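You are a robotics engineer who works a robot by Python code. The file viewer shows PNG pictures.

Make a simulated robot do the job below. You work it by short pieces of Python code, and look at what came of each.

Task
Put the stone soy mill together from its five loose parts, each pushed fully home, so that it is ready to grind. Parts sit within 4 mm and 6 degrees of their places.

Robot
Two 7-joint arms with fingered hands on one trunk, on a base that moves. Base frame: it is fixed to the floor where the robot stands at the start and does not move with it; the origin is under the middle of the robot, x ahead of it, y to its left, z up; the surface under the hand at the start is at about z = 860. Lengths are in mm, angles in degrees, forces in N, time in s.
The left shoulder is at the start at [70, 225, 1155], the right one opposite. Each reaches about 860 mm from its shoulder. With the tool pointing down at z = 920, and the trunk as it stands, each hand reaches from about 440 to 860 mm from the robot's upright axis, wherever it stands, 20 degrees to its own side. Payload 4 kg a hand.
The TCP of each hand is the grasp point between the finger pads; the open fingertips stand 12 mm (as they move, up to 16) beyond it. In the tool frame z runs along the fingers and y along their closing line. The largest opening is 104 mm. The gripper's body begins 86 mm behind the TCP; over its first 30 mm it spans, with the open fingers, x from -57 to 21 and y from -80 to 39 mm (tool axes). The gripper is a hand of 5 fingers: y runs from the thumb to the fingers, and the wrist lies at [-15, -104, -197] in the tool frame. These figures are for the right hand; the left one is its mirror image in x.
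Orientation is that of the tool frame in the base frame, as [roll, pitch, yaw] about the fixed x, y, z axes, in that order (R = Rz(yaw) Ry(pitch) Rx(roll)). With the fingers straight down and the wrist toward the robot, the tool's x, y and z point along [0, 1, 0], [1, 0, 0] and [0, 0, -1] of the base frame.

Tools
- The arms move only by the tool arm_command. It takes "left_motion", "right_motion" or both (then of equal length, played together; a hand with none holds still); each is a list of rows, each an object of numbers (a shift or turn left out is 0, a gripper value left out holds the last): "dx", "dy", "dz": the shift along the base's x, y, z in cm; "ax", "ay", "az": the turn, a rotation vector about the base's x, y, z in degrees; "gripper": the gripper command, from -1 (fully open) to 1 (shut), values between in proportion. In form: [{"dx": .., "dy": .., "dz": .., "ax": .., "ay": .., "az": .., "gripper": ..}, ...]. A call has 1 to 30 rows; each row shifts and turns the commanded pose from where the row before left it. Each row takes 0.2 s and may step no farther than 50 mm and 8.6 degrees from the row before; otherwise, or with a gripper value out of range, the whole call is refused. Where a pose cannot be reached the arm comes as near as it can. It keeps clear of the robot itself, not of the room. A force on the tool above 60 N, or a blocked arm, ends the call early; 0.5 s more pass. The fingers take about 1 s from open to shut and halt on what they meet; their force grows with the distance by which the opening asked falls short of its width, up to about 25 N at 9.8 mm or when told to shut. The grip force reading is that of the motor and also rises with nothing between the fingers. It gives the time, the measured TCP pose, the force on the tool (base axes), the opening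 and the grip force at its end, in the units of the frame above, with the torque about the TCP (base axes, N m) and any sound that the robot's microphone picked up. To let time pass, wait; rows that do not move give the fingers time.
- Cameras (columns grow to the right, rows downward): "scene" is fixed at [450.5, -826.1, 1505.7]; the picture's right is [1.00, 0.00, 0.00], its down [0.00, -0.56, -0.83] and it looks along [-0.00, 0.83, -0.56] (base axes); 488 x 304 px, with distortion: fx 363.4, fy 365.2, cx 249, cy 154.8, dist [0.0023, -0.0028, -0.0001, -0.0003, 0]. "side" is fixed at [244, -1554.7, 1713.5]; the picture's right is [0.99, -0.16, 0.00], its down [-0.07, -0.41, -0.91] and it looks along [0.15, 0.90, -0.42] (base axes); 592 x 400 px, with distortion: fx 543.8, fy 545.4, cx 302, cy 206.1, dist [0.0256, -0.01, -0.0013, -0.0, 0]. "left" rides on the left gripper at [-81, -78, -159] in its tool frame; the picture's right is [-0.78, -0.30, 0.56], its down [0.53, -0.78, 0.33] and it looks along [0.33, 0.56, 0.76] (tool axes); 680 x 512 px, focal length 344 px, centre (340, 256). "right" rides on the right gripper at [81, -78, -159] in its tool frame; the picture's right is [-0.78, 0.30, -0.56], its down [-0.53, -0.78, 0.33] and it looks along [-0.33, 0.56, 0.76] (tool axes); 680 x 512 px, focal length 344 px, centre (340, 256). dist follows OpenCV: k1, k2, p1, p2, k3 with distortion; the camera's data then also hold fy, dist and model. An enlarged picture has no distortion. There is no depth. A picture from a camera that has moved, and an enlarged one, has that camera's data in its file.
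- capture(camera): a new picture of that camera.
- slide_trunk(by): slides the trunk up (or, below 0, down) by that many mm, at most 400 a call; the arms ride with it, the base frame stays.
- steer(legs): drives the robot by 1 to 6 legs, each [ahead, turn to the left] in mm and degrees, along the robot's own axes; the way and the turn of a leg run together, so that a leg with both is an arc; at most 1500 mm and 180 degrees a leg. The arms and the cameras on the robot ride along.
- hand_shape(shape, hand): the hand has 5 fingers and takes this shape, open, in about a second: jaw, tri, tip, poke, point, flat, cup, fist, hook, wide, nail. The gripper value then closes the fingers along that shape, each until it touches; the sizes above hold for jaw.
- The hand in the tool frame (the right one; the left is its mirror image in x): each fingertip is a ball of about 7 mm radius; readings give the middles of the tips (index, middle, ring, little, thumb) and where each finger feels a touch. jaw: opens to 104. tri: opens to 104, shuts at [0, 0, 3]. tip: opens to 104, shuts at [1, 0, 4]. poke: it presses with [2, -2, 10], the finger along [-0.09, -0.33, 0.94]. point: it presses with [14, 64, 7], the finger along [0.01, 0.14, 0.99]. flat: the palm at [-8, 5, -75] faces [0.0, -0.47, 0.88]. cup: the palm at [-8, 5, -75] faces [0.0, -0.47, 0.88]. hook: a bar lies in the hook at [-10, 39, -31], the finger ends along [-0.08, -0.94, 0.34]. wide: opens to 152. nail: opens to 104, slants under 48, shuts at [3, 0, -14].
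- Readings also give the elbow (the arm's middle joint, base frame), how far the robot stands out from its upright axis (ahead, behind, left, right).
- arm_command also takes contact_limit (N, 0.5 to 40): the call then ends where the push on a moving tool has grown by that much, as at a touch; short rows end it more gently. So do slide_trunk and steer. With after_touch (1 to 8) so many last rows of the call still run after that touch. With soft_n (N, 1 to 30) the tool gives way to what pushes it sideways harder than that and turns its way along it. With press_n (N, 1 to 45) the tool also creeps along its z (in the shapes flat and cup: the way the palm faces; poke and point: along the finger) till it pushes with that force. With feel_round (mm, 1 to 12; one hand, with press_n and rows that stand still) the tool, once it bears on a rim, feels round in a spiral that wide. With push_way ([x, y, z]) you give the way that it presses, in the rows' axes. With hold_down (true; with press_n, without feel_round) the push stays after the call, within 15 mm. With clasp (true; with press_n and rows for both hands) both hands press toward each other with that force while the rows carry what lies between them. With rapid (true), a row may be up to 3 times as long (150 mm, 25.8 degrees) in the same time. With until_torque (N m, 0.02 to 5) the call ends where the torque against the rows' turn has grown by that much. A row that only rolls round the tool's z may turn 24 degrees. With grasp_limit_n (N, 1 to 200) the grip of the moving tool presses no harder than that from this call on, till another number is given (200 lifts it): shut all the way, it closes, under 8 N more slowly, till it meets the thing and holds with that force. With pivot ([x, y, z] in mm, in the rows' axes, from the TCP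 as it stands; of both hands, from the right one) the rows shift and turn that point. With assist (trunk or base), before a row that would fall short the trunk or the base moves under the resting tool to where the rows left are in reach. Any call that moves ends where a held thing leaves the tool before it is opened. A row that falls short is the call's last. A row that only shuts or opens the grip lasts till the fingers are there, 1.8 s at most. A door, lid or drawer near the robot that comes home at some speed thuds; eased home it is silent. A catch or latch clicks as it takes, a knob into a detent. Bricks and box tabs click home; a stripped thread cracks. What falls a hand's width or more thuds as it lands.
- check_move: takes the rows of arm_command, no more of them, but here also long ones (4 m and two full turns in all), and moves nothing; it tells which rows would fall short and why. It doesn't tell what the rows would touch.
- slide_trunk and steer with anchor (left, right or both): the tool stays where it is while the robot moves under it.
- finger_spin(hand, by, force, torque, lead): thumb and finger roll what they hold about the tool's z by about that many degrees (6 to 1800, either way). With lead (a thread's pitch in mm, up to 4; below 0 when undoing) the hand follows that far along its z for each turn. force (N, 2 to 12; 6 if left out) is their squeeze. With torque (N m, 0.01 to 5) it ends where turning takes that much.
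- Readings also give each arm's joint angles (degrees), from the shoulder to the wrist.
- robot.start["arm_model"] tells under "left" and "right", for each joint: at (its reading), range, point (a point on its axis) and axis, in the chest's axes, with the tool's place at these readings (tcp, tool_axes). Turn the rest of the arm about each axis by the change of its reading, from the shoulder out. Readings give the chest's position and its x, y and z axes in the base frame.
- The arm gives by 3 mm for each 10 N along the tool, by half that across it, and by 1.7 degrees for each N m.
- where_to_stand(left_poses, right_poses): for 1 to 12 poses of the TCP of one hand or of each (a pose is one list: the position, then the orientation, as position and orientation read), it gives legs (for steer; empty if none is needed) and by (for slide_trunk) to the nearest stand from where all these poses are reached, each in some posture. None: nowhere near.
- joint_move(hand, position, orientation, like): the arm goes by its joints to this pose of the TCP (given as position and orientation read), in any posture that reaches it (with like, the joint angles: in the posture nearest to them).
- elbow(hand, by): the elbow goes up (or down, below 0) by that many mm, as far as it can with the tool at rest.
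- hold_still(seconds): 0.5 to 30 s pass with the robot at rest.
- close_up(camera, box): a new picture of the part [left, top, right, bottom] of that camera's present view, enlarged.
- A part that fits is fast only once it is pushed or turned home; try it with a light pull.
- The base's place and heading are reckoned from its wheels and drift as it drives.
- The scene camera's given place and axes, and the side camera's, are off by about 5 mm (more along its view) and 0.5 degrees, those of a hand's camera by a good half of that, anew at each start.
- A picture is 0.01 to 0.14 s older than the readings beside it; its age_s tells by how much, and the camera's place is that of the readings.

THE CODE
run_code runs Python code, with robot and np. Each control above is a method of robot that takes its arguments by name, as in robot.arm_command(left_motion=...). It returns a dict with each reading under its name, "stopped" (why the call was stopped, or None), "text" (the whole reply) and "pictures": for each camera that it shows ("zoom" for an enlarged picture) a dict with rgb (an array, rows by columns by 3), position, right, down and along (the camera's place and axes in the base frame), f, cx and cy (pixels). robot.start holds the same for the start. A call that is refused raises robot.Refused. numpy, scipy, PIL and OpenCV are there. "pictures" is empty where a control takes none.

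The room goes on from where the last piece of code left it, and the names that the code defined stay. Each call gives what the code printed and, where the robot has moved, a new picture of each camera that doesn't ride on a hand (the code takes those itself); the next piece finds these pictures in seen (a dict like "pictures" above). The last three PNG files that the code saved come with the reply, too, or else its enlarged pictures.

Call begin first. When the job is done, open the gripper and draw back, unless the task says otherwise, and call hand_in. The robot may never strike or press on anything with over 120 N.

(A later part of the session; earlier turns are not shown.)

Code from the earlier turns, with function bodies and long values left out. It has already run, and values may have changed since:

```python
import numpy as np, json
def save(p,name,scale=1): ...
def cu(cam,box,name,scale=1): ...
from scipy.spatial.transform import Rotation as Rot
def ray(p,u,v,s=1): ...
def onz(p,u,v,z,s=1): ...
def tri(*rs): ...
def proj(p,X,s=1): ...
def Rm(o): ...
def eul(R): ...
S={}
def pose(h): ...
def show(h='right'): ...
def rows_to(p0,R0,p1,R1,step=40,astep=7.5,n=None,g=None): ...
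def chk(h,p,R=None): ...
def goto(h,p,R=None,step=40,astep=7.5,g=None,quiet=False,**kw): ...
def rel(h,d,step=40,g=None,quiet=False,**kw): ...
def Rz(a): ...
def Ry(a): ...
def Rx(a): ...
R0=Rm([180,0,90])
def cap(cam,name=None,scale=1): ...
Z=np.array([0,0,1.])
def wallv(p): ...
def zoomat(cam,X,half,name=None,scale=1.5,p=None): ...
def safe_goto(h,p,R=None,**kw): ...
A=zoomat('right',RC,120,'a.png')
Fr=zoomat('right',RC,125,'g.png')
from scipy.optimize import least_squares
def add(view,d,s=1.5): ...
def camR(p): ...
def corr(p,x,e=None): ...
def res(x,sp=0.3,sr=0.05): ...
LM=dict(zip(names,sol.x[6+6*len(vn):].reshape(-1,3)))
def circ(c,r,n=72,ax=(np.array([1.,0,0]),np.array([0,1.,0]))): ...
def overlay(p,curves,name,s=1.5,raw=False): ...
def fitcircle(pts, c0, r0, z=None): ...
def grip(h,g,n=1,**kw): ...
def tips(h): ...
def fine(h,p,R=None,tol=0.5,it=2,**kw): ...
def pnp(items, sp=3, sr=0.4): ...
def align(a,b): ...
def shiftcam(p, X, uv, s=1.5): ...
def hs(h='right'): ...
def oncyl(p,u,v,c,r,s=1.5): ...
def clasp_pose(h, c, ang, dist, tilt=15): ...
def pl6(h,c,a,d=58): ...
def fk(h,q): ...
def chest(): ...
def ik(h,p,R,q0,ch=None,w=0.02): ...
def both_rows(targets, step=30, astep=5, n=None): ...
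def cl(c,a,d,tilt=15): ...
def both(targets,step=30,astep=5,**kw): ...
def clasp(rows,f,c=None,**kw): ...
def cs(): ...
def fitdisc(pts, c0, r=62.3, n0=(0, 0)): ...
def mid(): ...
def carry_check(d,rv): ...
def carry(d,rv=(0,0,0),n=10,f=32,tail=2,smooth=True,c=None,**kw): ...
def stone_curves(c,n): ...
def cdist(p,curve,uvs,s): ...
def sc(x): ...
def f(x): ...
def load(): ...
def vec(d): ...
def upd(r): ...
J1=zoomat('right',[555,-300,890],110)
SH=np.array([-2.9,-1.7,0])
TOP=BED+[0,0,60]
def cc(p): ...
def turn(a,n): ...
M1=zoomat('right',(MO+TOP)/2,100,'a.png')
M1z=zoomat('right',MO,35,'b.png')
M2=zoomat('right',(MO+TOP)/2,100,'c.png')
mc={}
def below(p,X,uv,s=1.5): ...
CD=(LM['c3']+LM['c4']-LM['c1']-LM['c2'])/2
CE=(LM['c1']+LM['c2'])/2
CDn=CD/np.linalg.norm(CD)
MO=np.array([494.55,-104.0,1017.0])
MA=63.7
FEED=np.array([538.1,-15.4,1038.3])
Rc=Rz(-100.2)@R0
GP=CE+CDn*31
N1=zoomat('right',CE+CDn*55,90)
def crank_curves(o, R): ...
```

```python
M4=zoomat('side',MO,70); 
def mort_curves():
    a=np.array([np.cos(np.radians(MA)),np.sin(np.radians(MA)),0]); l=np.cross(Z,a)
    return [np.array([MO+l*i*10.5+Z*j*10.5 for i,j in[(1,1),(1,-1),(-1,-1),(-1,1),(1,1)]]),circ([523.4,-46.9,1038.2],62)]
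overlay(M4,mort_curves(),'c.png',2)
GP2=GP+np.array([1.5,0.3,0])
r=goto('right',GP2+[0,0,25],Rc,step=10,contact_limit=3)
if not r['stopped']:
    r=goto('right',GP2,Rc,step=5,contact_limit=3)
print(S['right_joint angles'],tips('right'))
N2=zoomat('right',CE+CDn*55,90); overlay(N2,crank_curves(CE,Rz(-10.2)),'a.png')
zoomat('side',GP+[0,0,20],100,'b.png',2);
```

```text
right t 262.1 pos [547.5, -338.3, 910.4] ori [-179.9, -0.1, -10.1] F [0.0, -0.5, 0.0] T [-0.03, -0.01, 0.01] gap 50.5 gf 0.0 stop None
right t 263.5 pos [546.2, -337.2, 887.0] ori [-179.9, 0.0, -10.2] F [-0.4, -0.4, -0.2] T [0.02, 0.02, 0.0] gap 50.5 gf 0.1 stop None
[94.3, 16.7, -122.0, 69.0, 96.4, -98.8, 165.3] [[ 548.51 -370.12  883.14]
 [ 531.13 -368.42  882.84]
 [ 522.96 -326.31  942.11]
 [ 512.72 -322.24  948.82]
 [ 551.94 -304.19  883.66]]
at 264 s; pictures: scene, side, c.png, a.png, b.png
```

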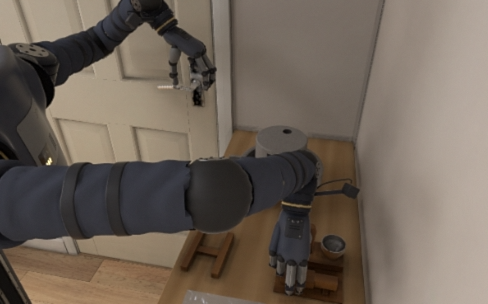

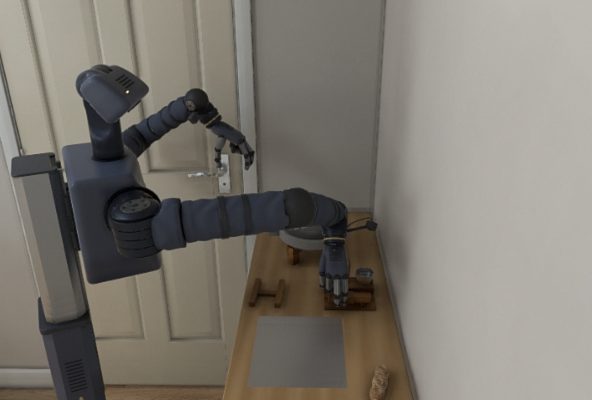

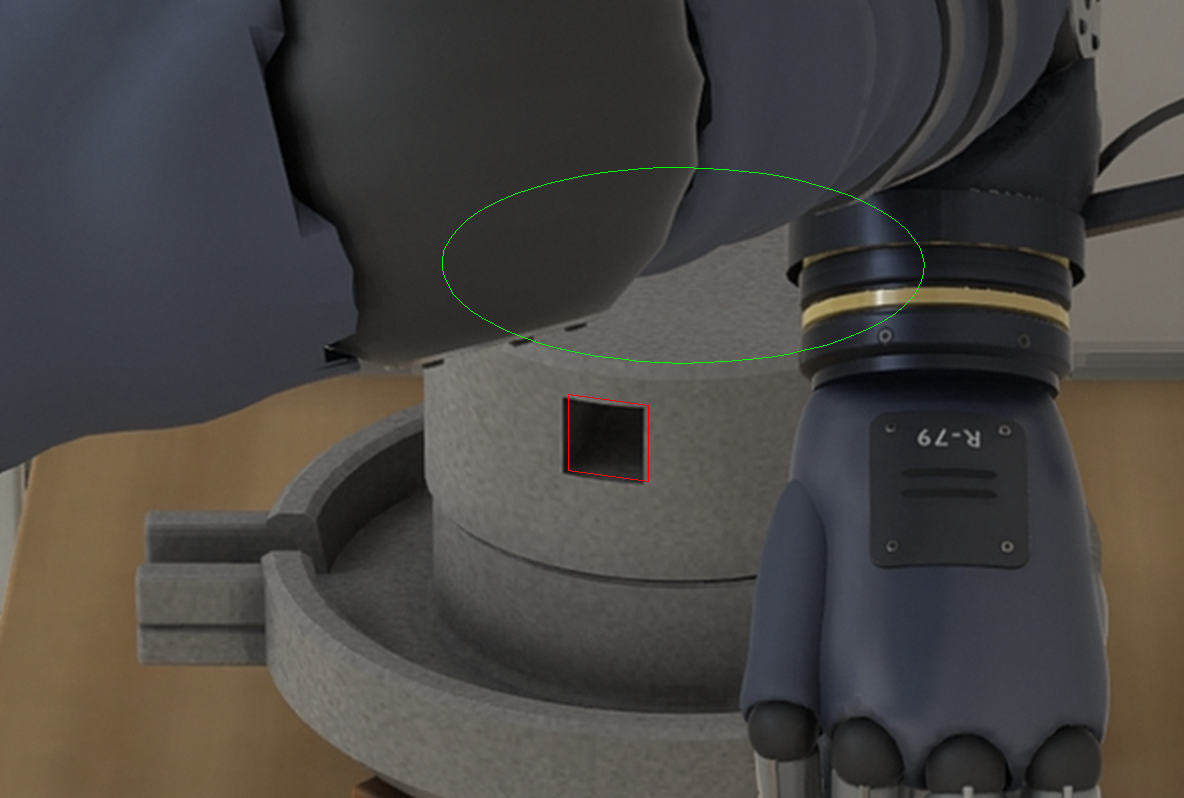

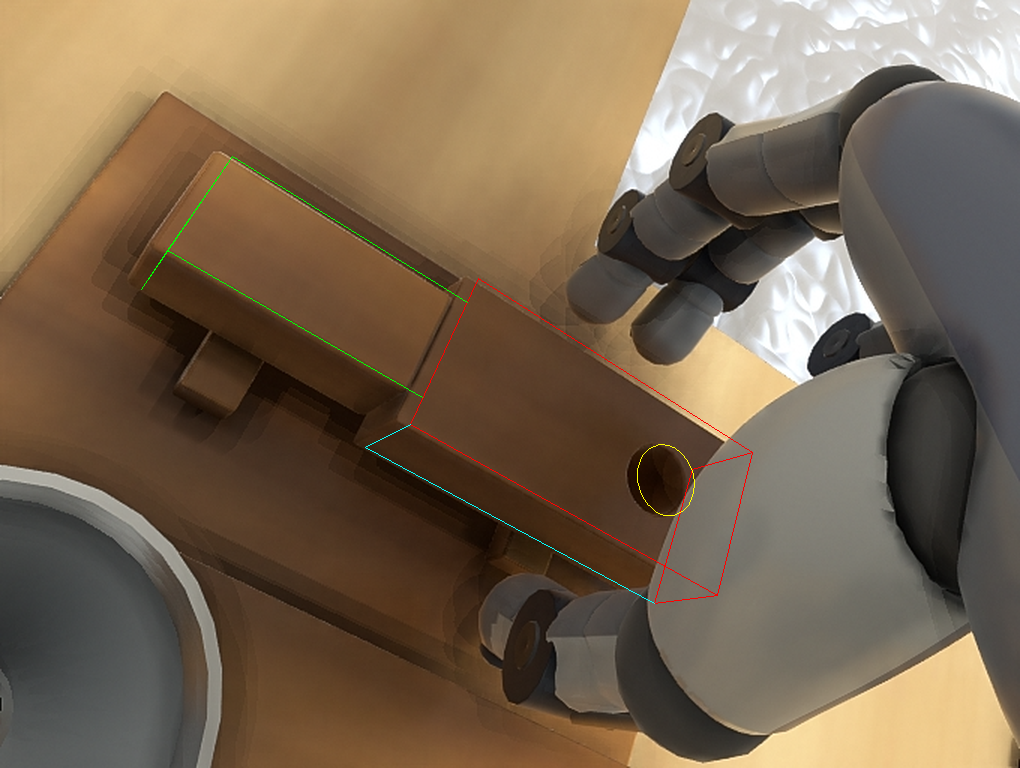

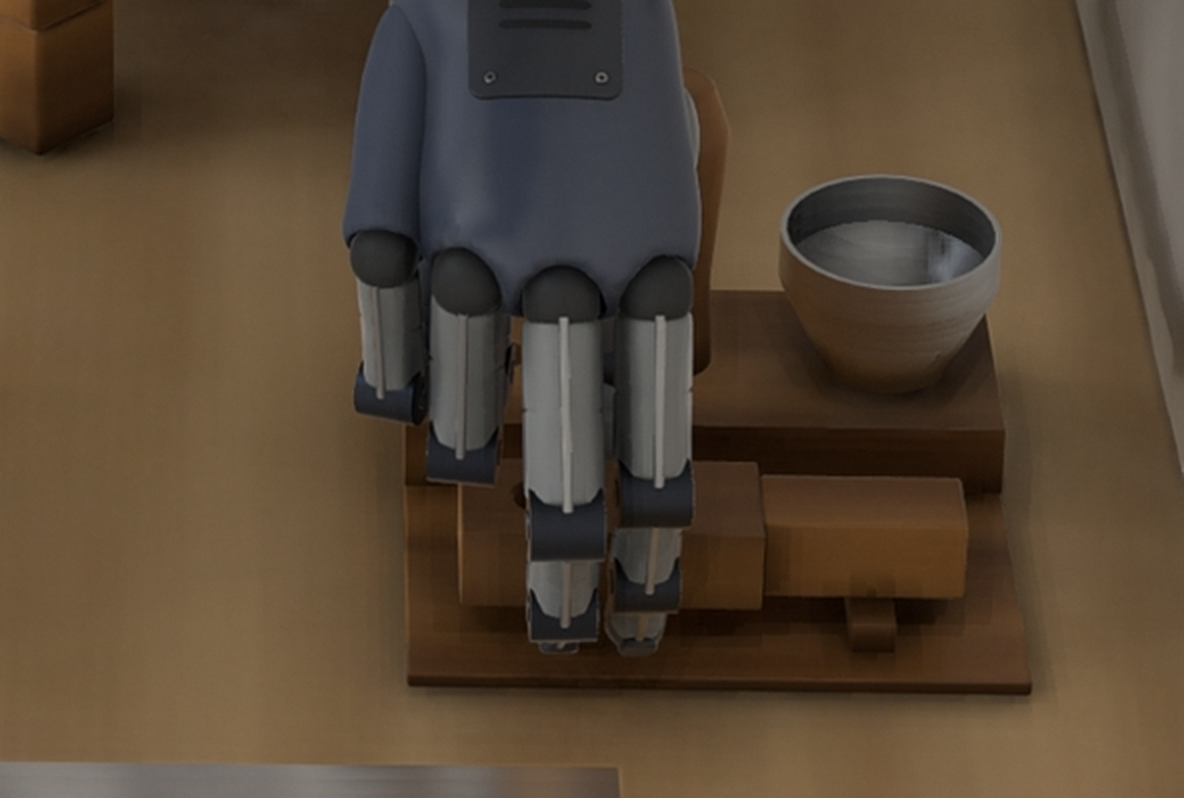

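```python
rel('right',[0,0,-1.2])
r=grip('right',1,grasp_limit_n=20); r=upd(robot.hold_still(seconds=0.6)); hs()
N3=zoomat('right',CE+CDn*55,90); overlay(N3,crank_curves(CE+[2.2,0,0],Rz(-10.2)),'a.png')
r=rel('right',[0,0,20],step=5,contact_limit=5); hs()
if not r['stopped']:
    rel('right',[0,0,30],step=10)
p,R=pose('right')
N4=zoomat('right',p+CDn*25,90); overlay(N4,crank_curves(CE+[2.2,0,50],Rz(-10.2)),'b.png')
N5=zoomat('side',p+CDn*25,100); overlay(N5,crank_curves(CE+[0,0,50],Rz(-10.2)),'c.png',2)
```

```text
right t 263.9 pos [545.3, -336.8, 884.7] ori [-179.9, -0.1, -10.2] F [0.1, 0.0, -0.2] T [0.02, 0.03, 0.01] gap 50.5 gf 0.0 stop None
t 266.0 pos [545.3, -336.8, 884.6] [-179.9, -0.1, -10.1] F [1.1, -1.3, -0.8] mean [0.06, 0.2, -0.07] T [-0.02, 0.02, 0.03] gap 24.0 gf 19.7
  tips [[8.4, 17.9, 3.6], [-8.6, 18.5, 2.9], [-24.8, -7.2, -62.7], [-35.6, -7.3, -67.9], [-0.4, -21.0, 2.4]] 
  touch [[8.0, 13.5, 4.0], [-9.1, 13.9, 3.3], None, None, [-0.4, -15.6, 2.3]]
right t 267.4 pos [545.2, -338.6, 904.7] ori [-179.8, -0.1, -10.1] F [0.2, -0.5, 0.1] T [-0.01, 0.01, -0.02] gap 23.6 gf 20.2 stop None
t 267.4 pos [545.2, -338.6, 904.7] [-179.8, -0.1, -10.1] F [0.2, -0.5, 0.1] mean None T [-0.01, 0.01, -0.02] gap 23.6 gf 20.2
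  tips [[8.4, 17.9, 3.6], [-8.6, 18.5, 2.9], [-25.0, -5.0, -64.5], [-37.6, -5.1, -71.0], [-0.4, -21.0, 2.4]] 
  touch [[8.2, 14.3, 3.8], [-9.5, 13.9, 3.1], None, None, [-0.1, -16.0, 2.2]]
right t 268.5 pos [546.5, -337.9, 936.7] ori [-179.8, 0.0, -10.2] F [0.2, 0.2, -0.5] T [0.02, 0.01, 0.01] gap 23.6 gf 19.9 stop None
at 269 s; pictures: scene, side, a.png, b.png, c.png
```

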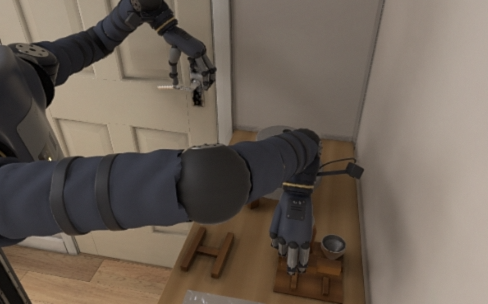

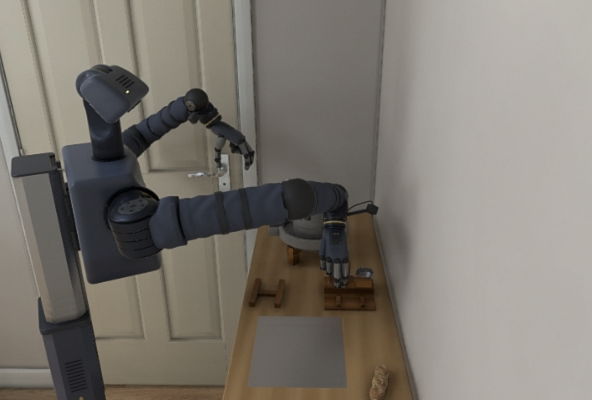

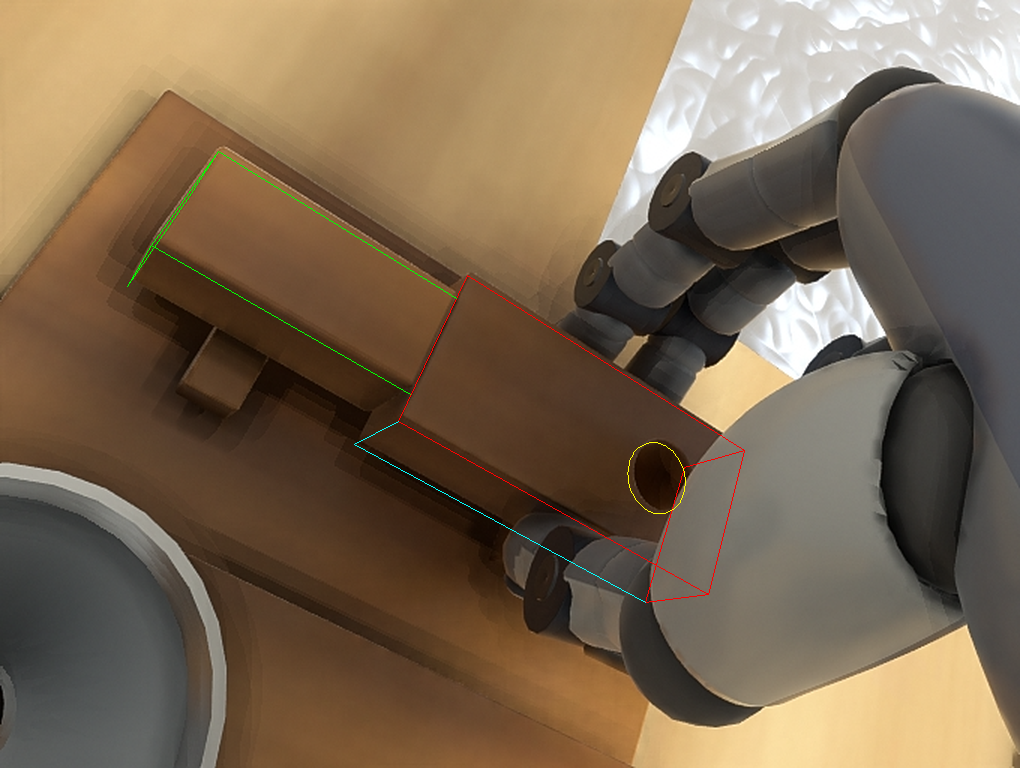

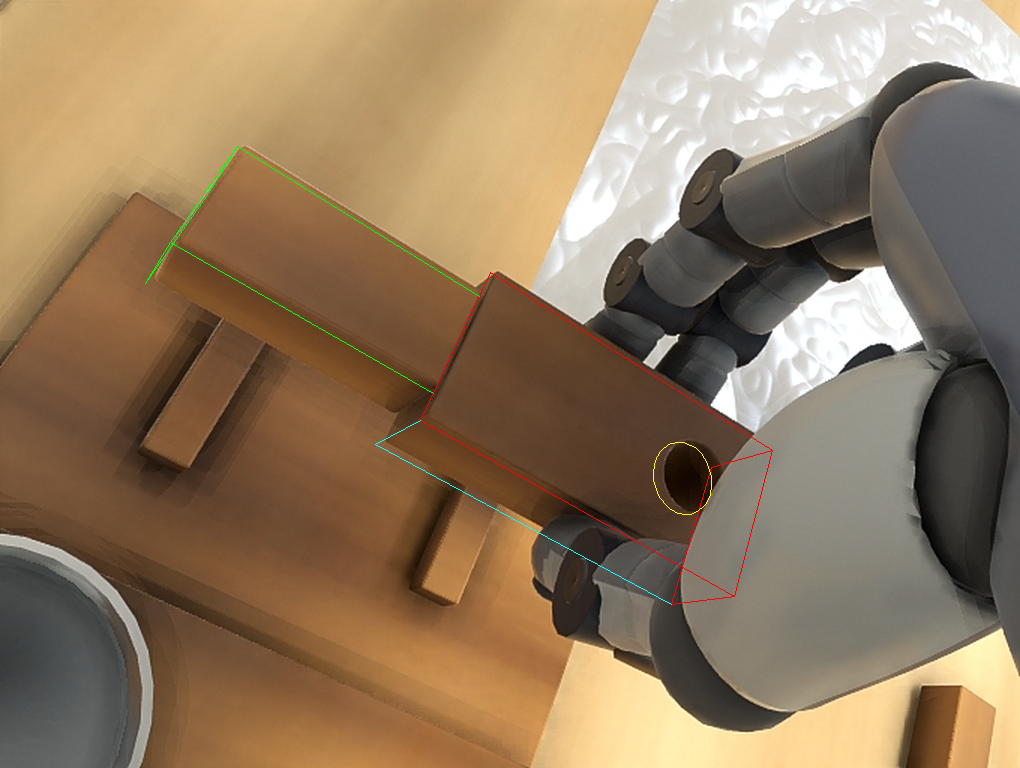

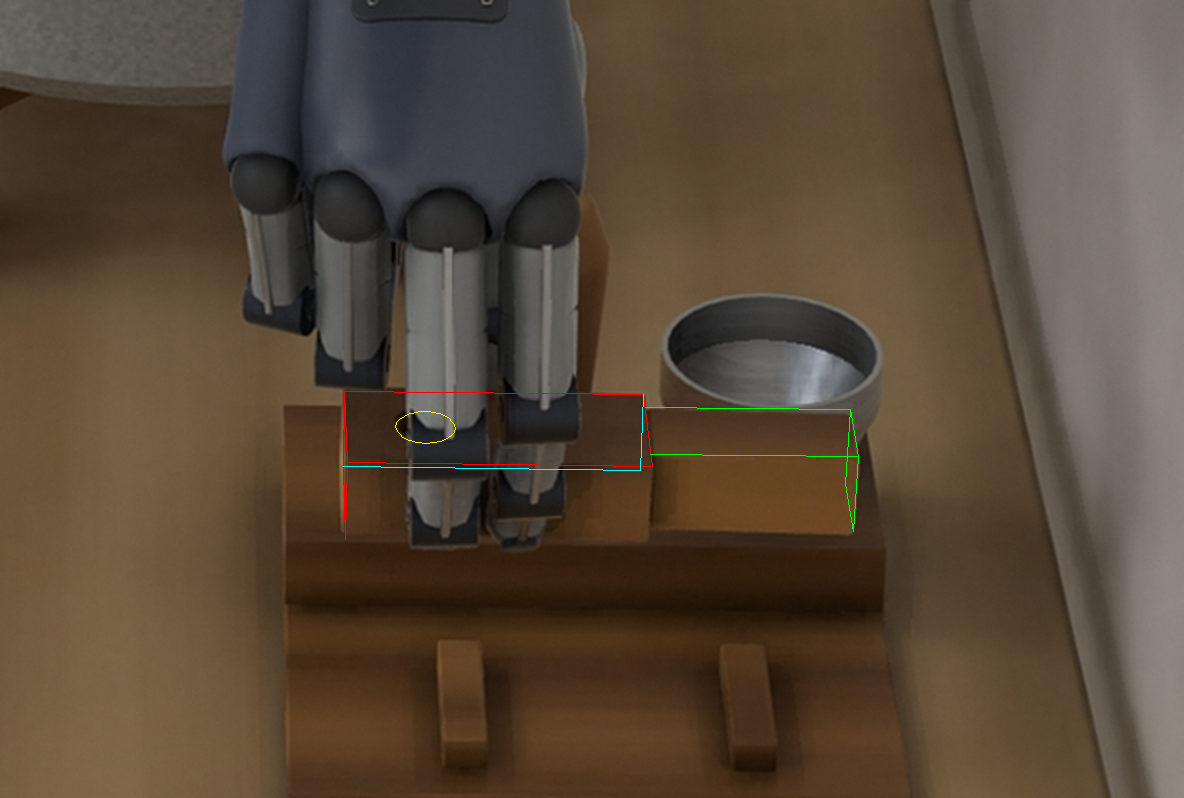

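```python
CP=dict(c1=(0,15,0),c2=(0,-15,0),c3=(67.3,15,0),c4=(67.3,-15,0),c1b=(0,15,-20),c2b=(0,-15,-20),c3b=(67.3,15,-20),c4b=(67.3,-15,-20),t1=(113,9.7,-.3),t2=(113,-9.7,-.3),t1b=(113,9.7,-19.7),t2b=(113,-9.7,-19.7),hole=(17.7,0,0),s1=(67.3,9.8,-.2),s2=(67.3,-9.8,-.2),s1b=(67.3,9.8,-19.8),s2b=(67.3,-9.8,-19.8))
def fit_crank(items,o0,R0_,free=()):
    # items: (camera dict, scale, {name:uv}); cameras in free may shift
    def f(x):
        R=Rot.from_rotvec(x[3:6],degrees=True).as_matrix()@R0_; out=[]
        for i,(q,s,dd) in enumerate(items):
            sh=np.zeros(3)
            if i in free: j=6+3*list(free).index(i); sh=x[j:j+3]
            for k,uv in dd.items(): out.append((proj(q,x[:3]+sh+R@np.array(CP[k],float),s)[0]-uv)/2)
        return np.concatenate(out+[x[6:]/1.5])
    s=least_squares(f,np.r_[o0,0,0,0,np.zeros(3*len(free))]); R=Rot.from_rotvec(s.x[3:6],degrees=True).as_matrix()@R0_
    print('res',np.round(s.fun*2,1),'shifts',s.x[6:]); print('o',s.x[:3],'rpy',eul(R),'sd',np.sqrt(np.diag(np.linalg.inv(s.jac.T@s.jac)))[:6])
    return s.x[:3],R
o,Rk=fit_crank([(cc(N4),1.5,dict(t2=(244,146),t1=(177,243),t1b=(154,277),c4=(496,272),c3=(428,417),c3b=(386,441),hole=(692,476))),(cc(N5),2,dict(c1=(342,389),c3=(642,393),c4=(652,467),c4b=(648,542),c2b=(343,538),t1=(850,409),t2=(858,456),t2b=(853,534)))],CE+[0,0,50],Rz(-10.2),free=(1,))
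p,R=pose('right'); o_t=R.T@(o-p); Rk_t=R.T@Rk; print(o_t,Rk_t)
TIPc=np.array([113,0,-10.])
def hand_for(gap,dl=0,dz=0):
    Rw=Rz(MA); a=Rw[:,0]; ow=MO-a*gap+Rw[:,1]*dl+Z*dz-Rw@TIPc
    Rh=Rw@Rk_t.T; return ow-Rh@o_t,Rh
print(hand_for(12)[0],eul(hand_for(12)[1]))
safe_goto('right',[530,-335,1020],step=25)
safe_goto('right',[440,-260,1025],Rz(-45)@R0,step=25,astep=6)
safe_goto('right',*hand_for(40),step=20,astep=5)
safe_goto('right',*hand_for(12),step=10,contact_limit=3)
hs()
def crank_now():
    p,R=pose('right'); return p+R@o_t,R@Rk_t
cur=crank_curves(*crank_now())+mort_curves()
N6=zoomat('right',MO-Rz(MA)[:,0]*20,80); overlay(N6,cur,'a.png')
N7=zoomat('left',MO-Rz(MA)[:,0]*20,70); overlay(N7,cur,'b.png')
N8=zoomat('side',MO-Rz(MA)[:,0]*20,70); overlay(N8,cur,'c.png',2)
```

```text
res [ 0.8 -0.4  1.2 -1.9  0.3  4.1  1.9 -2.6 -0.5  1.3 -2.7  0.4 -0.9 -0.9  2.   0.6  1.1  1.3 -0.2 -2.  -0.1  0.3  1.8 -0.6 -1.4  2.  -1.2  0.8 -1.1
 -2.4 -2.6 -0.9 -0.3] shifts [-1.97 -0.7  -0.24]
o [ 515.82 -333.01  942.96] rpy [ -0.48   0.33 -10.11] sd [0.17 0.37 0.59 0.66 0.26 0.19]
[-31.06   0.6   -6.26] [[ 1.   -0.    0.01]
 [-0.   -1.   -0.01]
 [ 0.01  0.01 -1.  ]]
[ 452.39 -187.9  1020.93] [-179.32   -0.33   63.6 ]
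right t 269.9 pos [529.1, -334.2, 1017.9] ori [-180.0, 0.4, -10.1] F [0.4, 0.4, -0.2] T [-0.02, 0.04, -0.01] gap 23.6 gf 19.7 stop None
  elbow [389.9, -489.0, 1311.0] joints [110.5, 18.5, -122.6, 77.4, 106.9, -106.7, 165.2]
right t 272.9 pos [440.0, -261.0, 1026.4] ori [179.9, -0.3, 44.9] F [-0.6, 0.1, -0.2] T [0.01, 0.0, -0.02] gap 23.5 gf 19.7 stop None
  elbow [373.5, -479.9, 1350.3] joints [117.9, 16.5, -117.8, 109.8, 89.5, -95.3, 147.2]
right t 274.7 pos [439.0, -212.0, 1020.9] ori [-179.3, -0.1, 63.3] F [-0.1, 0.1, 0.5] T [-0.04, -0.01, 0.02] gap 23.5 gf 20.0 stop None
  elbow [375.2, -463.3, 1341.8] joints [116.2, 13.4, -115.9, 108.7, 82.0, -89.4, 134.3]
right t 276.7 pos [453.3, -188.3, 1020.7] ori [-179.2, -0.5, 63.8] F [0.1, -0.1, -1.3] T [-0.01, 0.0, 0.01] gap 23.5 gf 20.2 stop None
  elbow [377.0, -445.1, 1337.1] joints [115.3, 10.4, -115.8, 102.9, 82.3, -88.2, 131.4]
t 276.7 pos [453.3, -188.3, 1020.7] [-179.2, -0.5, 63.8] F [0.1, -0.1, -1.3] mean None T [-0.01, 0.0, 0.01] gap 23.5 gf 20.2
  tips [[8.4, 17.9, 3.6], [-8.6, 18.5, 2.9], [-24.5, -4.1, -65.2], [-37.6, -5.1, -71.0], [-1.2, -21.6, 2.6]] 
  touch [[8.9, 14.4, 3.6], [-9.4, 14.1, 3.9], None, None, [-0.8, -16.2, 2.5]]
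at 277 s; pictures: scene, side, a.png, b.png, c.png
```

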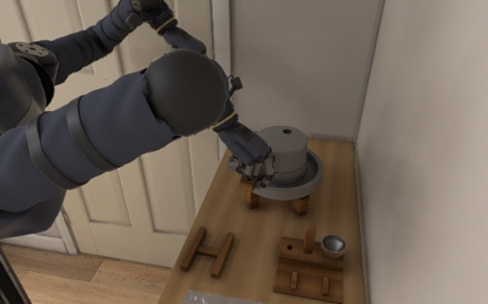

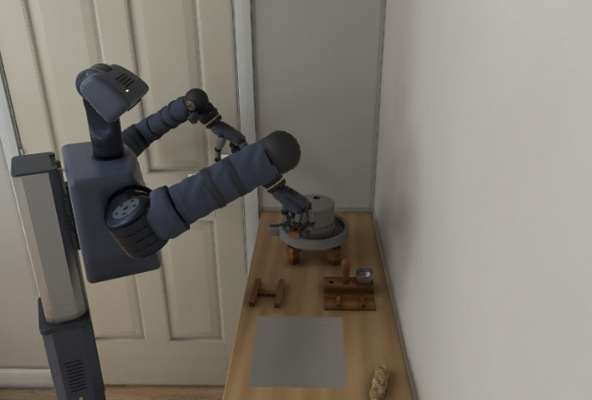

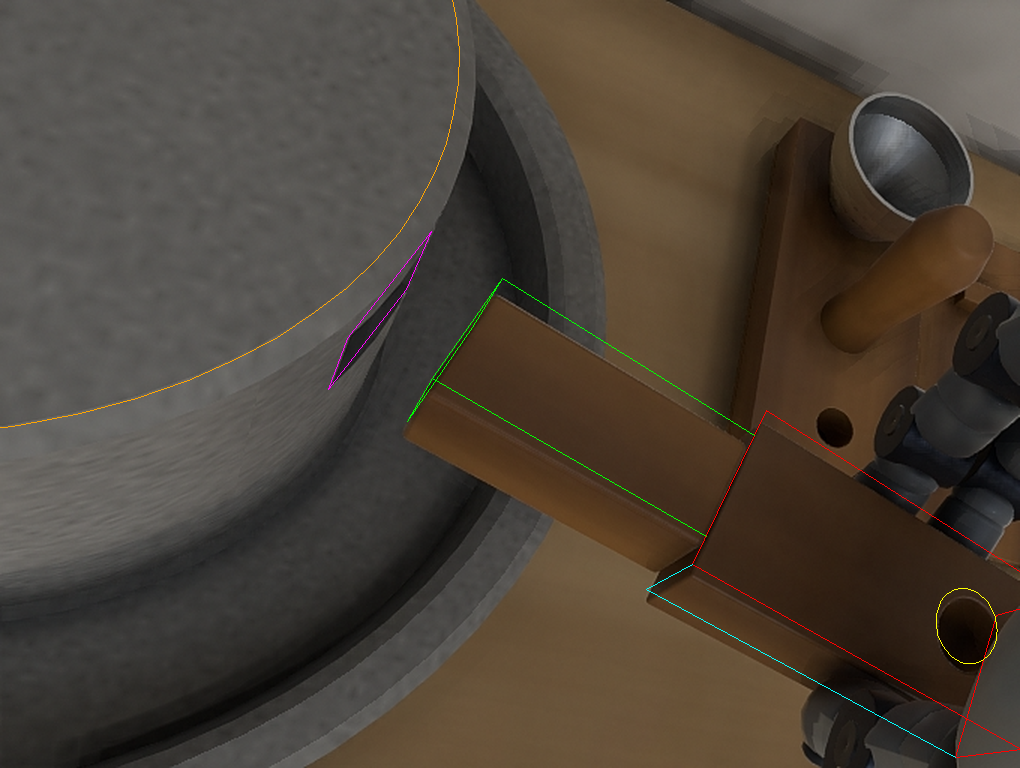

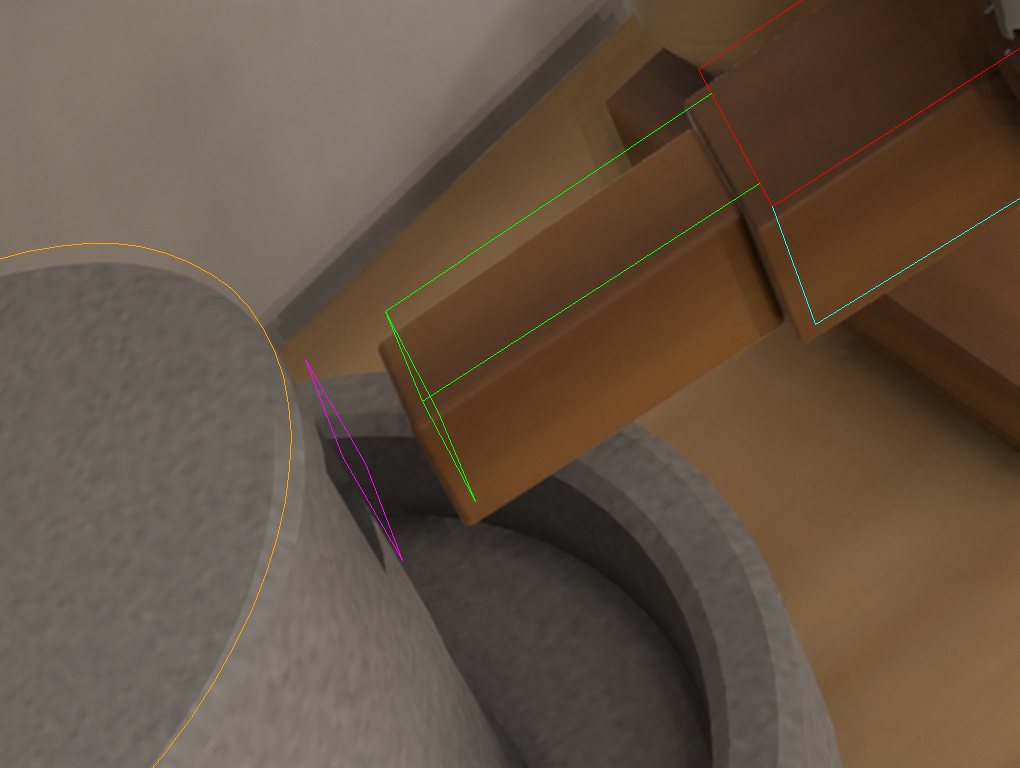

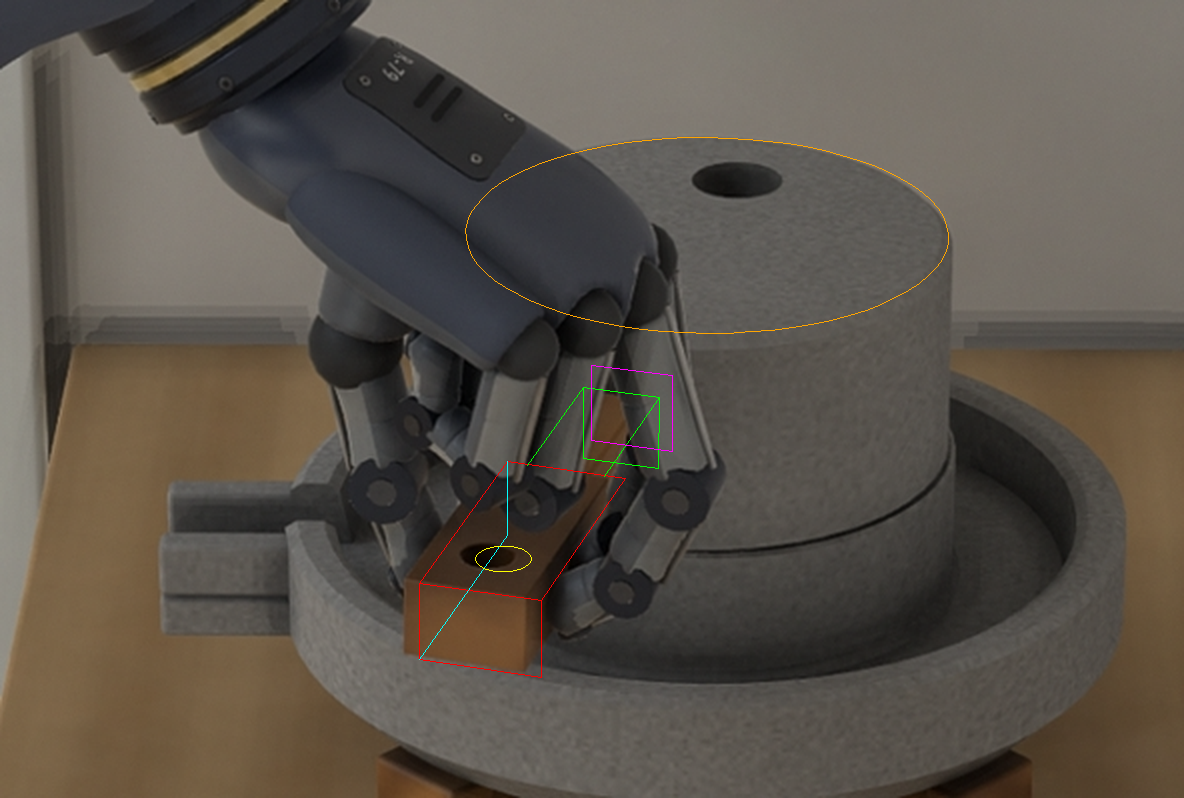

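```python
Rw=Rz(MA); aw,lw=Rw[:,0],Rw[:,1]
MC=dict(TL=MO+lw*10.5+Z*10.5,TR=MO-lw*10.5+Z*10.5,BR=MO-lw*10.5-Z*10.5,BL=MO+lw*10.5-Z*10.5,feed=FEED)
STC=MO+aw*64.15; STC[2]=1038.2; print(STC)
def tie(p,s,pts,rim=(),prior=3.0):
    q0=cc(p); curve=circ(STC,62.1,360)
    def mk(x): q=dict(q0); q['position']=q0['position']+x; return q
    def f(x):
        q=mk(x); out=[(proj(q,MC[k],s)[0]-uv)/2 for k,uv in pts.items()]
        if len(rim): out.append(cdist(q,curve,rim,s)/2)
        return np.concatenate(out+[x/prior])
    r=least_squares(f,np.zeros(3),diff_step=None); print('tie',r.x,np.round(r.fun*2,1)); return r.x
def shifted(p,x): q=dict(cc(p)); q['position']=q['position']+x; return q
sh_side=tie(M4,2,dict(TL=(563,397),TR=(643,406),BR=(643,484),BL=(563,473)))
sh6=tie(N6,1.5,dict(TL=(349,338),BL=(330,388)),[(460,50),(370,265),(200,377),(20,424)],1.0)
sh7=tie(N7,1.5,dict(BL=(386,574),TL=(329,472)),[(100,263),(220,296),(274,430),(240,602),(160,745)])
o,Rk=fit_crank([(shifted(N6,sh6),1.5,dict(t2=(497,294),t1=(428,390),t1b=(404,435),c4=(762,420),c3=(690,574),c3b=(647,602),hole=(963,635))),(shifted(N7,sh7),1.5,dict(t2=(379,346),t1=(418,430),t1b=(469,526),c4=(684,104),c3=(760,228),c3b=(806,343))),(shifted(N8,sh_side),2,dict(c1=(404,580),c2=(527,597),c2b=(526,673),c1b=(404,653),hole=(488,556)))],*crank_now())
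print('tip in socket frame',Rw.T@(o+Rk@TIPc-MO),'rpy',eul(Rw.T@Rk))
N9=zoomat('scene',MO-aw*30,70); overlay(N9,crank_curves(o,Rk)+mort_curves(),'c.png',2)
```

```text
[ 522.97  -46.49 1038.2 ]
tie [1.34 0.06 0.41] [-0.1 -0.3  0.4  1.4 -0.  -0.7 -0.1 -0.5  0.9  0.   0.3]
tie [-0.28  0.18 -0.22] [ 0.8 -1.4  0.5 -0.3  1.6 -0.   1.3 -2.5 -0.6  0.4 -0.4]
tie [-1.69 -2.06  0.62] [ 0.5 -3.4 -2.9 -3.4 -4.6  8.8  0.4 -4.4 -4.9 -1.1 -1.4  0.4]
res [-1.3 -0.8 -1.2  1.  -0.6  1.7 -0.8 -0.2 -1.  -0.2 -2.8  0.4  5.1 -1.7  1.1 -3.5 -2.9 -0.5  3.3  1.2  1.9 -6.2 -2.4  2.9 -0.   3.8  1.3 -2.5  0.8
  1.3 -0.9  2.2 -0.8  1.2  1.8  0.8] shifts []
o [ 438.38 -215.64 1027.99] rpy [ 1.69  1.4  63.84] sd [0.16 0.1  0.21 0.26 0.4  0.16]
tip in socket frame [-12.25   1.46  -1.76] rpy [1.69 1.4  0.14]
at 277 s; pictures: c.png
```

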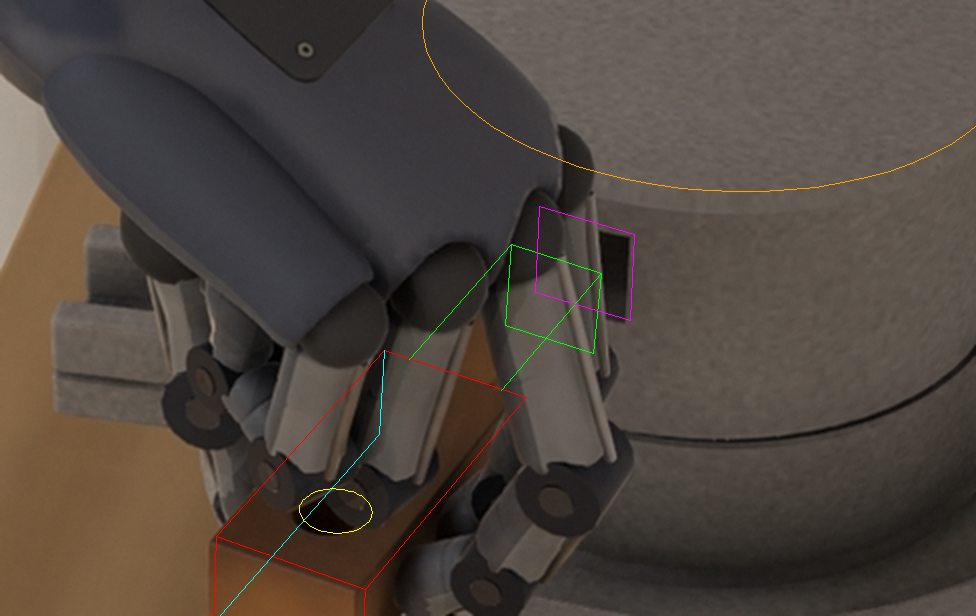

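```python
def move_about(h,pt,d,rv=(0,0,0),n=3,tail=0,**kw):
    p,_=pose(h)
    rows=[dict(dx=float(d[0]/n/10),dy=float(d[1]/n/10),dz=float(d[2]/n/10),ax=float(rv[0]/n),ay=float(rv[1]/n),az=float(rv[2]/n)) for _ in range(n)]+[{}]*tail
    r=upd(robot.arm_command(**{h+'_motion':rows},pivot=[float(v) for v in np.array(pt)-p],**kw)); show(h); return r
p,R=pose('right'); o_t=R.T@(o-p); Rk_t=R.T@Rk
rv=Rot.from_matrix(Rw@Rk.T).as_rotvec(degrees=True)
move_about('right',o+Rk@TIPc,aw*8.5-lw*1.46+Z*1.76,rv,n=4,contact_limit=2.5)
o,Rk=crank_now(); print('pred',Rw.T@(o+Rk@TIPc-MO),eul(Rw.T@Rk))
N6=zoomat('right',MO-aw*12,55,'a.png')
N7=zoomat('left',MO-aw*12,55,'b.png')
N8=zoomat('side',MO-aw*50,70,'c.png',2)
```

```text
right t 278.0 pos [458.5, -183.1, 1018.0] ori [179.3, -1.6, 64.0] F [-0.6, -0.1, -0.1] T [0.02, -0.02, -0.01] gap 23.5 gf 19.5 stop None
pred [-5.2  -0.77 -2.94] [0.18 0.3  0.29]
at 278 s; pictures: scene, side, a.png, b.png, c.png
```

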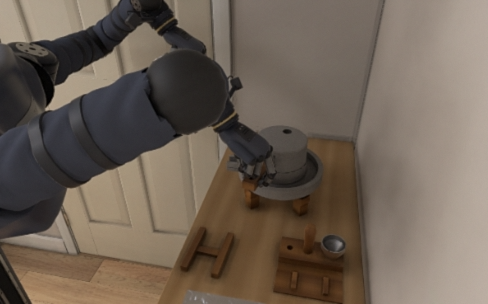

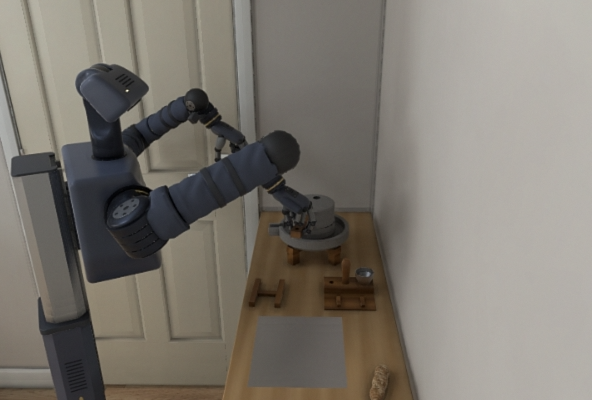

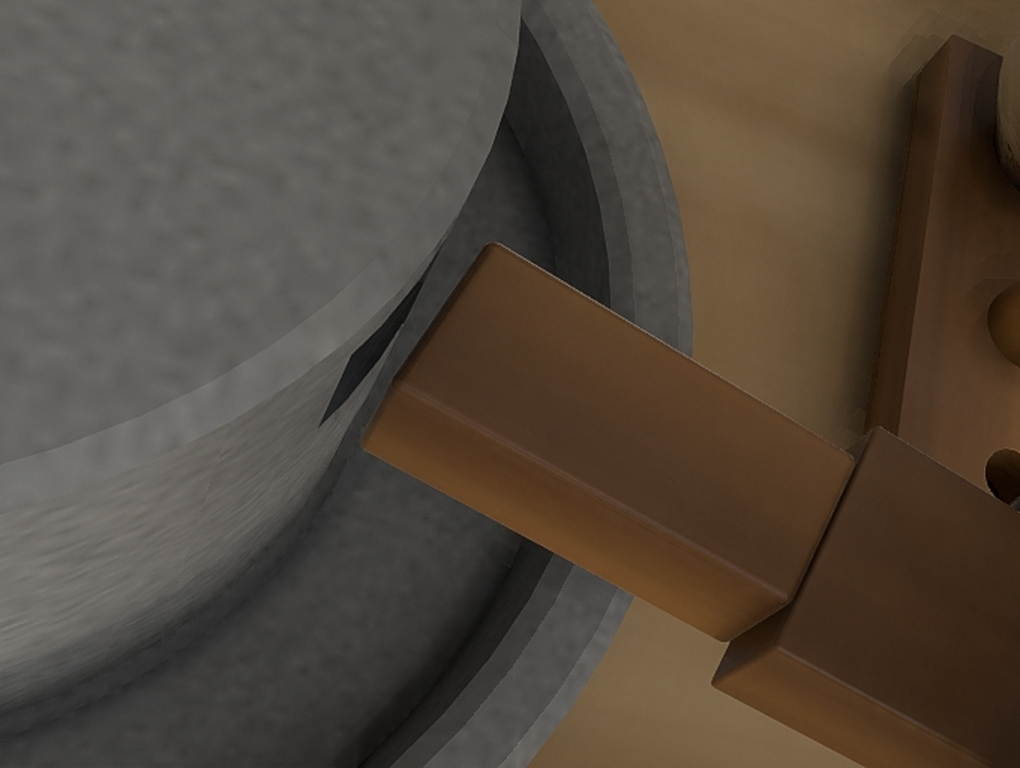

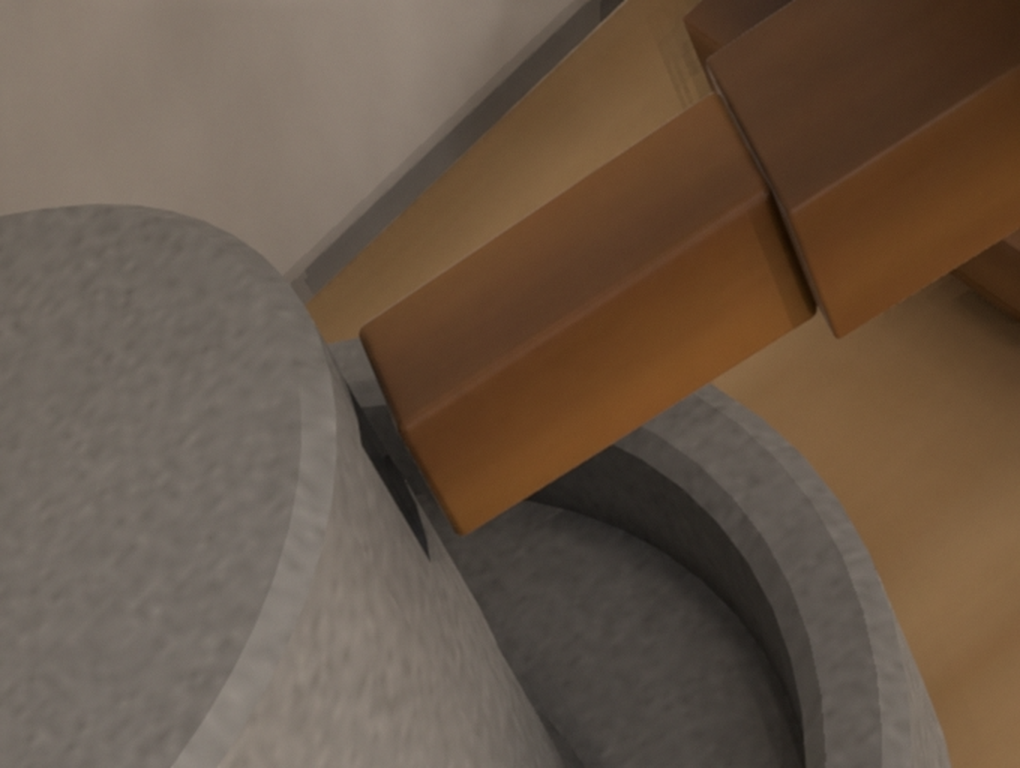

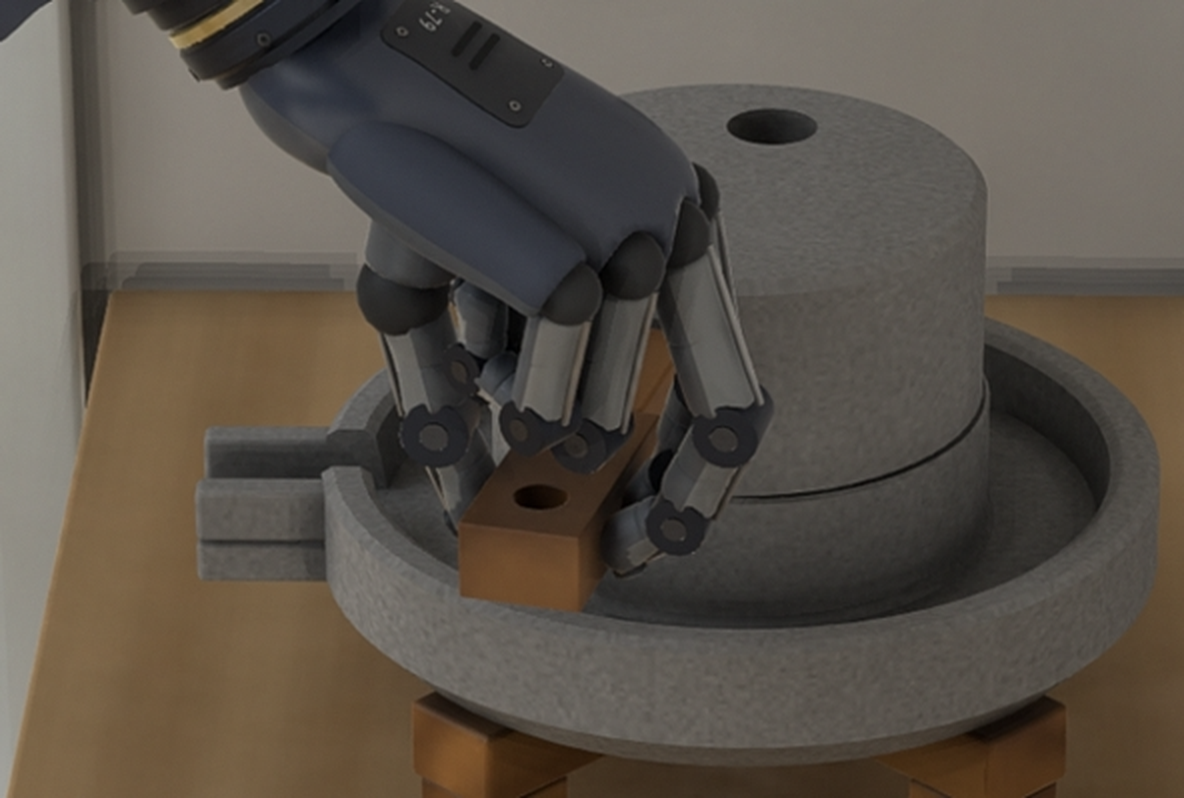

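```python
sh6=tie(N6,1.5,dict(TL=(352,353),BL=(320,427)),[(10,460),(200,383),(350,282)],1.5)
sh7=tie(N7,1.5,dict(BL=(429,561),TL=(361,443)),[(100,205),(299,400),(287,540),(190,745)])
o,Rk=fit_crank([(shifted(N6,sh6),1.5,dict(t2=(492,240),t1=(397,382),t1b=(362,448),c4=(877,426),c3=(778,648),c3b=(711,684))),(shifted(N7,sh7),1.5,dict(t2=(359,331),t1=(403,432),t1b=(461,535),c4=(706,60),c3=(790,211),c3b=(837,339))),(shifted(N8,sh_side),2,dict(c1=(460,521),c2=(581,533),c2b=(581,612),c1b=(461,595),hole=(540,496)))],*crank_now())
print('tip in socket frame',Rw.T@(o+Rk@TIPc-MO),'rpy',eul(Rw.T@Rk))
for k,a,b in [('TL',(352,353),(361,443)),('BL',(320,427),(429,561)),('t1',(397,382),(403,432)),('t1b',(362,448),(461,535)),('t2',(492,240),(359,331))]:
    X,e=tri(ray(shifted(N6,sh6),*a,1.5),ray(shifted(N7,sh7),*b,1.5)); print(k,Rw.T@(X-MO),e)
```

```text
tie [-0.93 -0.14 -0.66] [ 0.3 -1.4 -1.5 -0.7 -0.4 -2.   0.3 -1.2 -0.2 -0.9]
tie [-2.47 -1.94  1.65] [ 0.9  0.7 -0.5  1.8 -1.7 -1.2  0.8  0.9 -1.6 -1.3  1.1]
res [ 1.5 -2.3 -2.9  0.6 -2.7 -0.2  5.4 -5.5  1.3 -0.7  1.8  3.2  0.  -2.2 -1.9 -0.9  2.5  5.2 -1.  -3.3 -0.8  2.8  3.6  3.6 -1.4 -1.  -0.1  3.3  0.4
  0.2 -1.3  0.6  1.9 -0.6] shifts []
o [ 443.28 -209.64 1025.97] rpy [-0.11 -0.14 64.52] sd [0.16 0.09 0.2  0.22 0.35 0.13]
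tip in socket frame [-4.41  0.75 -0.76] rpy [-0.11 -0.14  0.82]
TL [-0.11 10.82 10.9 ] [0.0, 0.0]
BL [ -0.06  10.51 -10.3 ] [0.1, 0.1]
t1 [-4.67  9.91  8.2 ] [0.1, 0.1]
t1b [-4.67 10.8  -9.3 ] [0.1, 0.1]
t2 [-4.22 -8.61  8.9 ] [0.1, 0.1]
at 278 s; pictures: none, as the robot has not moved
```

```python
p,R=pose('right'); o_t=R.T@(o-p); Rk_t=R.T@Rk
def tip_s():
    o,Rk=crank_now(); return Rw.T@(o+Rk@TIPc-MO)
move_about('right',o+Rk@TIPc,aw*1.5-lw*0.7+Z*0.8,[0,0,-0.6],n=2); print(tip_s())
r=rel('right',aw*12,step=1.5,contact_limit=3); print(tip_s()); hs()
N6=zoomat('right',MO-aw*12,55,'a.png')
N7=zoomat('left',MO-aw*12,55,'b.png')
```

```text
right t 278.6 pos [459.1, -181.0, 1019.0] ori [178.8, -1.9, 63.3] F [-0.3, 0.2, -0.2] T [0.0, -0.03, 0.03] gap 23.5 gf 20.5 stop None
[-2.22  0.1   0.64]
right t 280.7 pos [463.1, -170.8, 1019.0] ori [178.8, -1.8, 63.4] F [0.4, 1.0, -0.3] T [0.0, 0.01, -0.03] gap 23.5 gf 19.9 stop None
[8.69 1.18 0.5 ]
t 280.7 pos [463.1, -170.8, 1019.0] [178.8, -1.8, 63.4] F [0.4, 1.0, -0.3] mean None T [0.0, 0.01, -0.03] gap 23.5 gf 19.9
  tips [[8.4, 17.9, 3.6], [-8.6, 18.5, 2.9], [-24.5, -4.1, -65.2], [-37.6, -5.1, -71.0], [-0.1, -21.4, 3.6]] 
  touch [[8.3, 14.2, 3.3], [-9.6, 13.7, 2.5], None, None, [0.0, -15.8, 2.6]]
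at 281 s; pictures: scene, side, a.png, b.png
```

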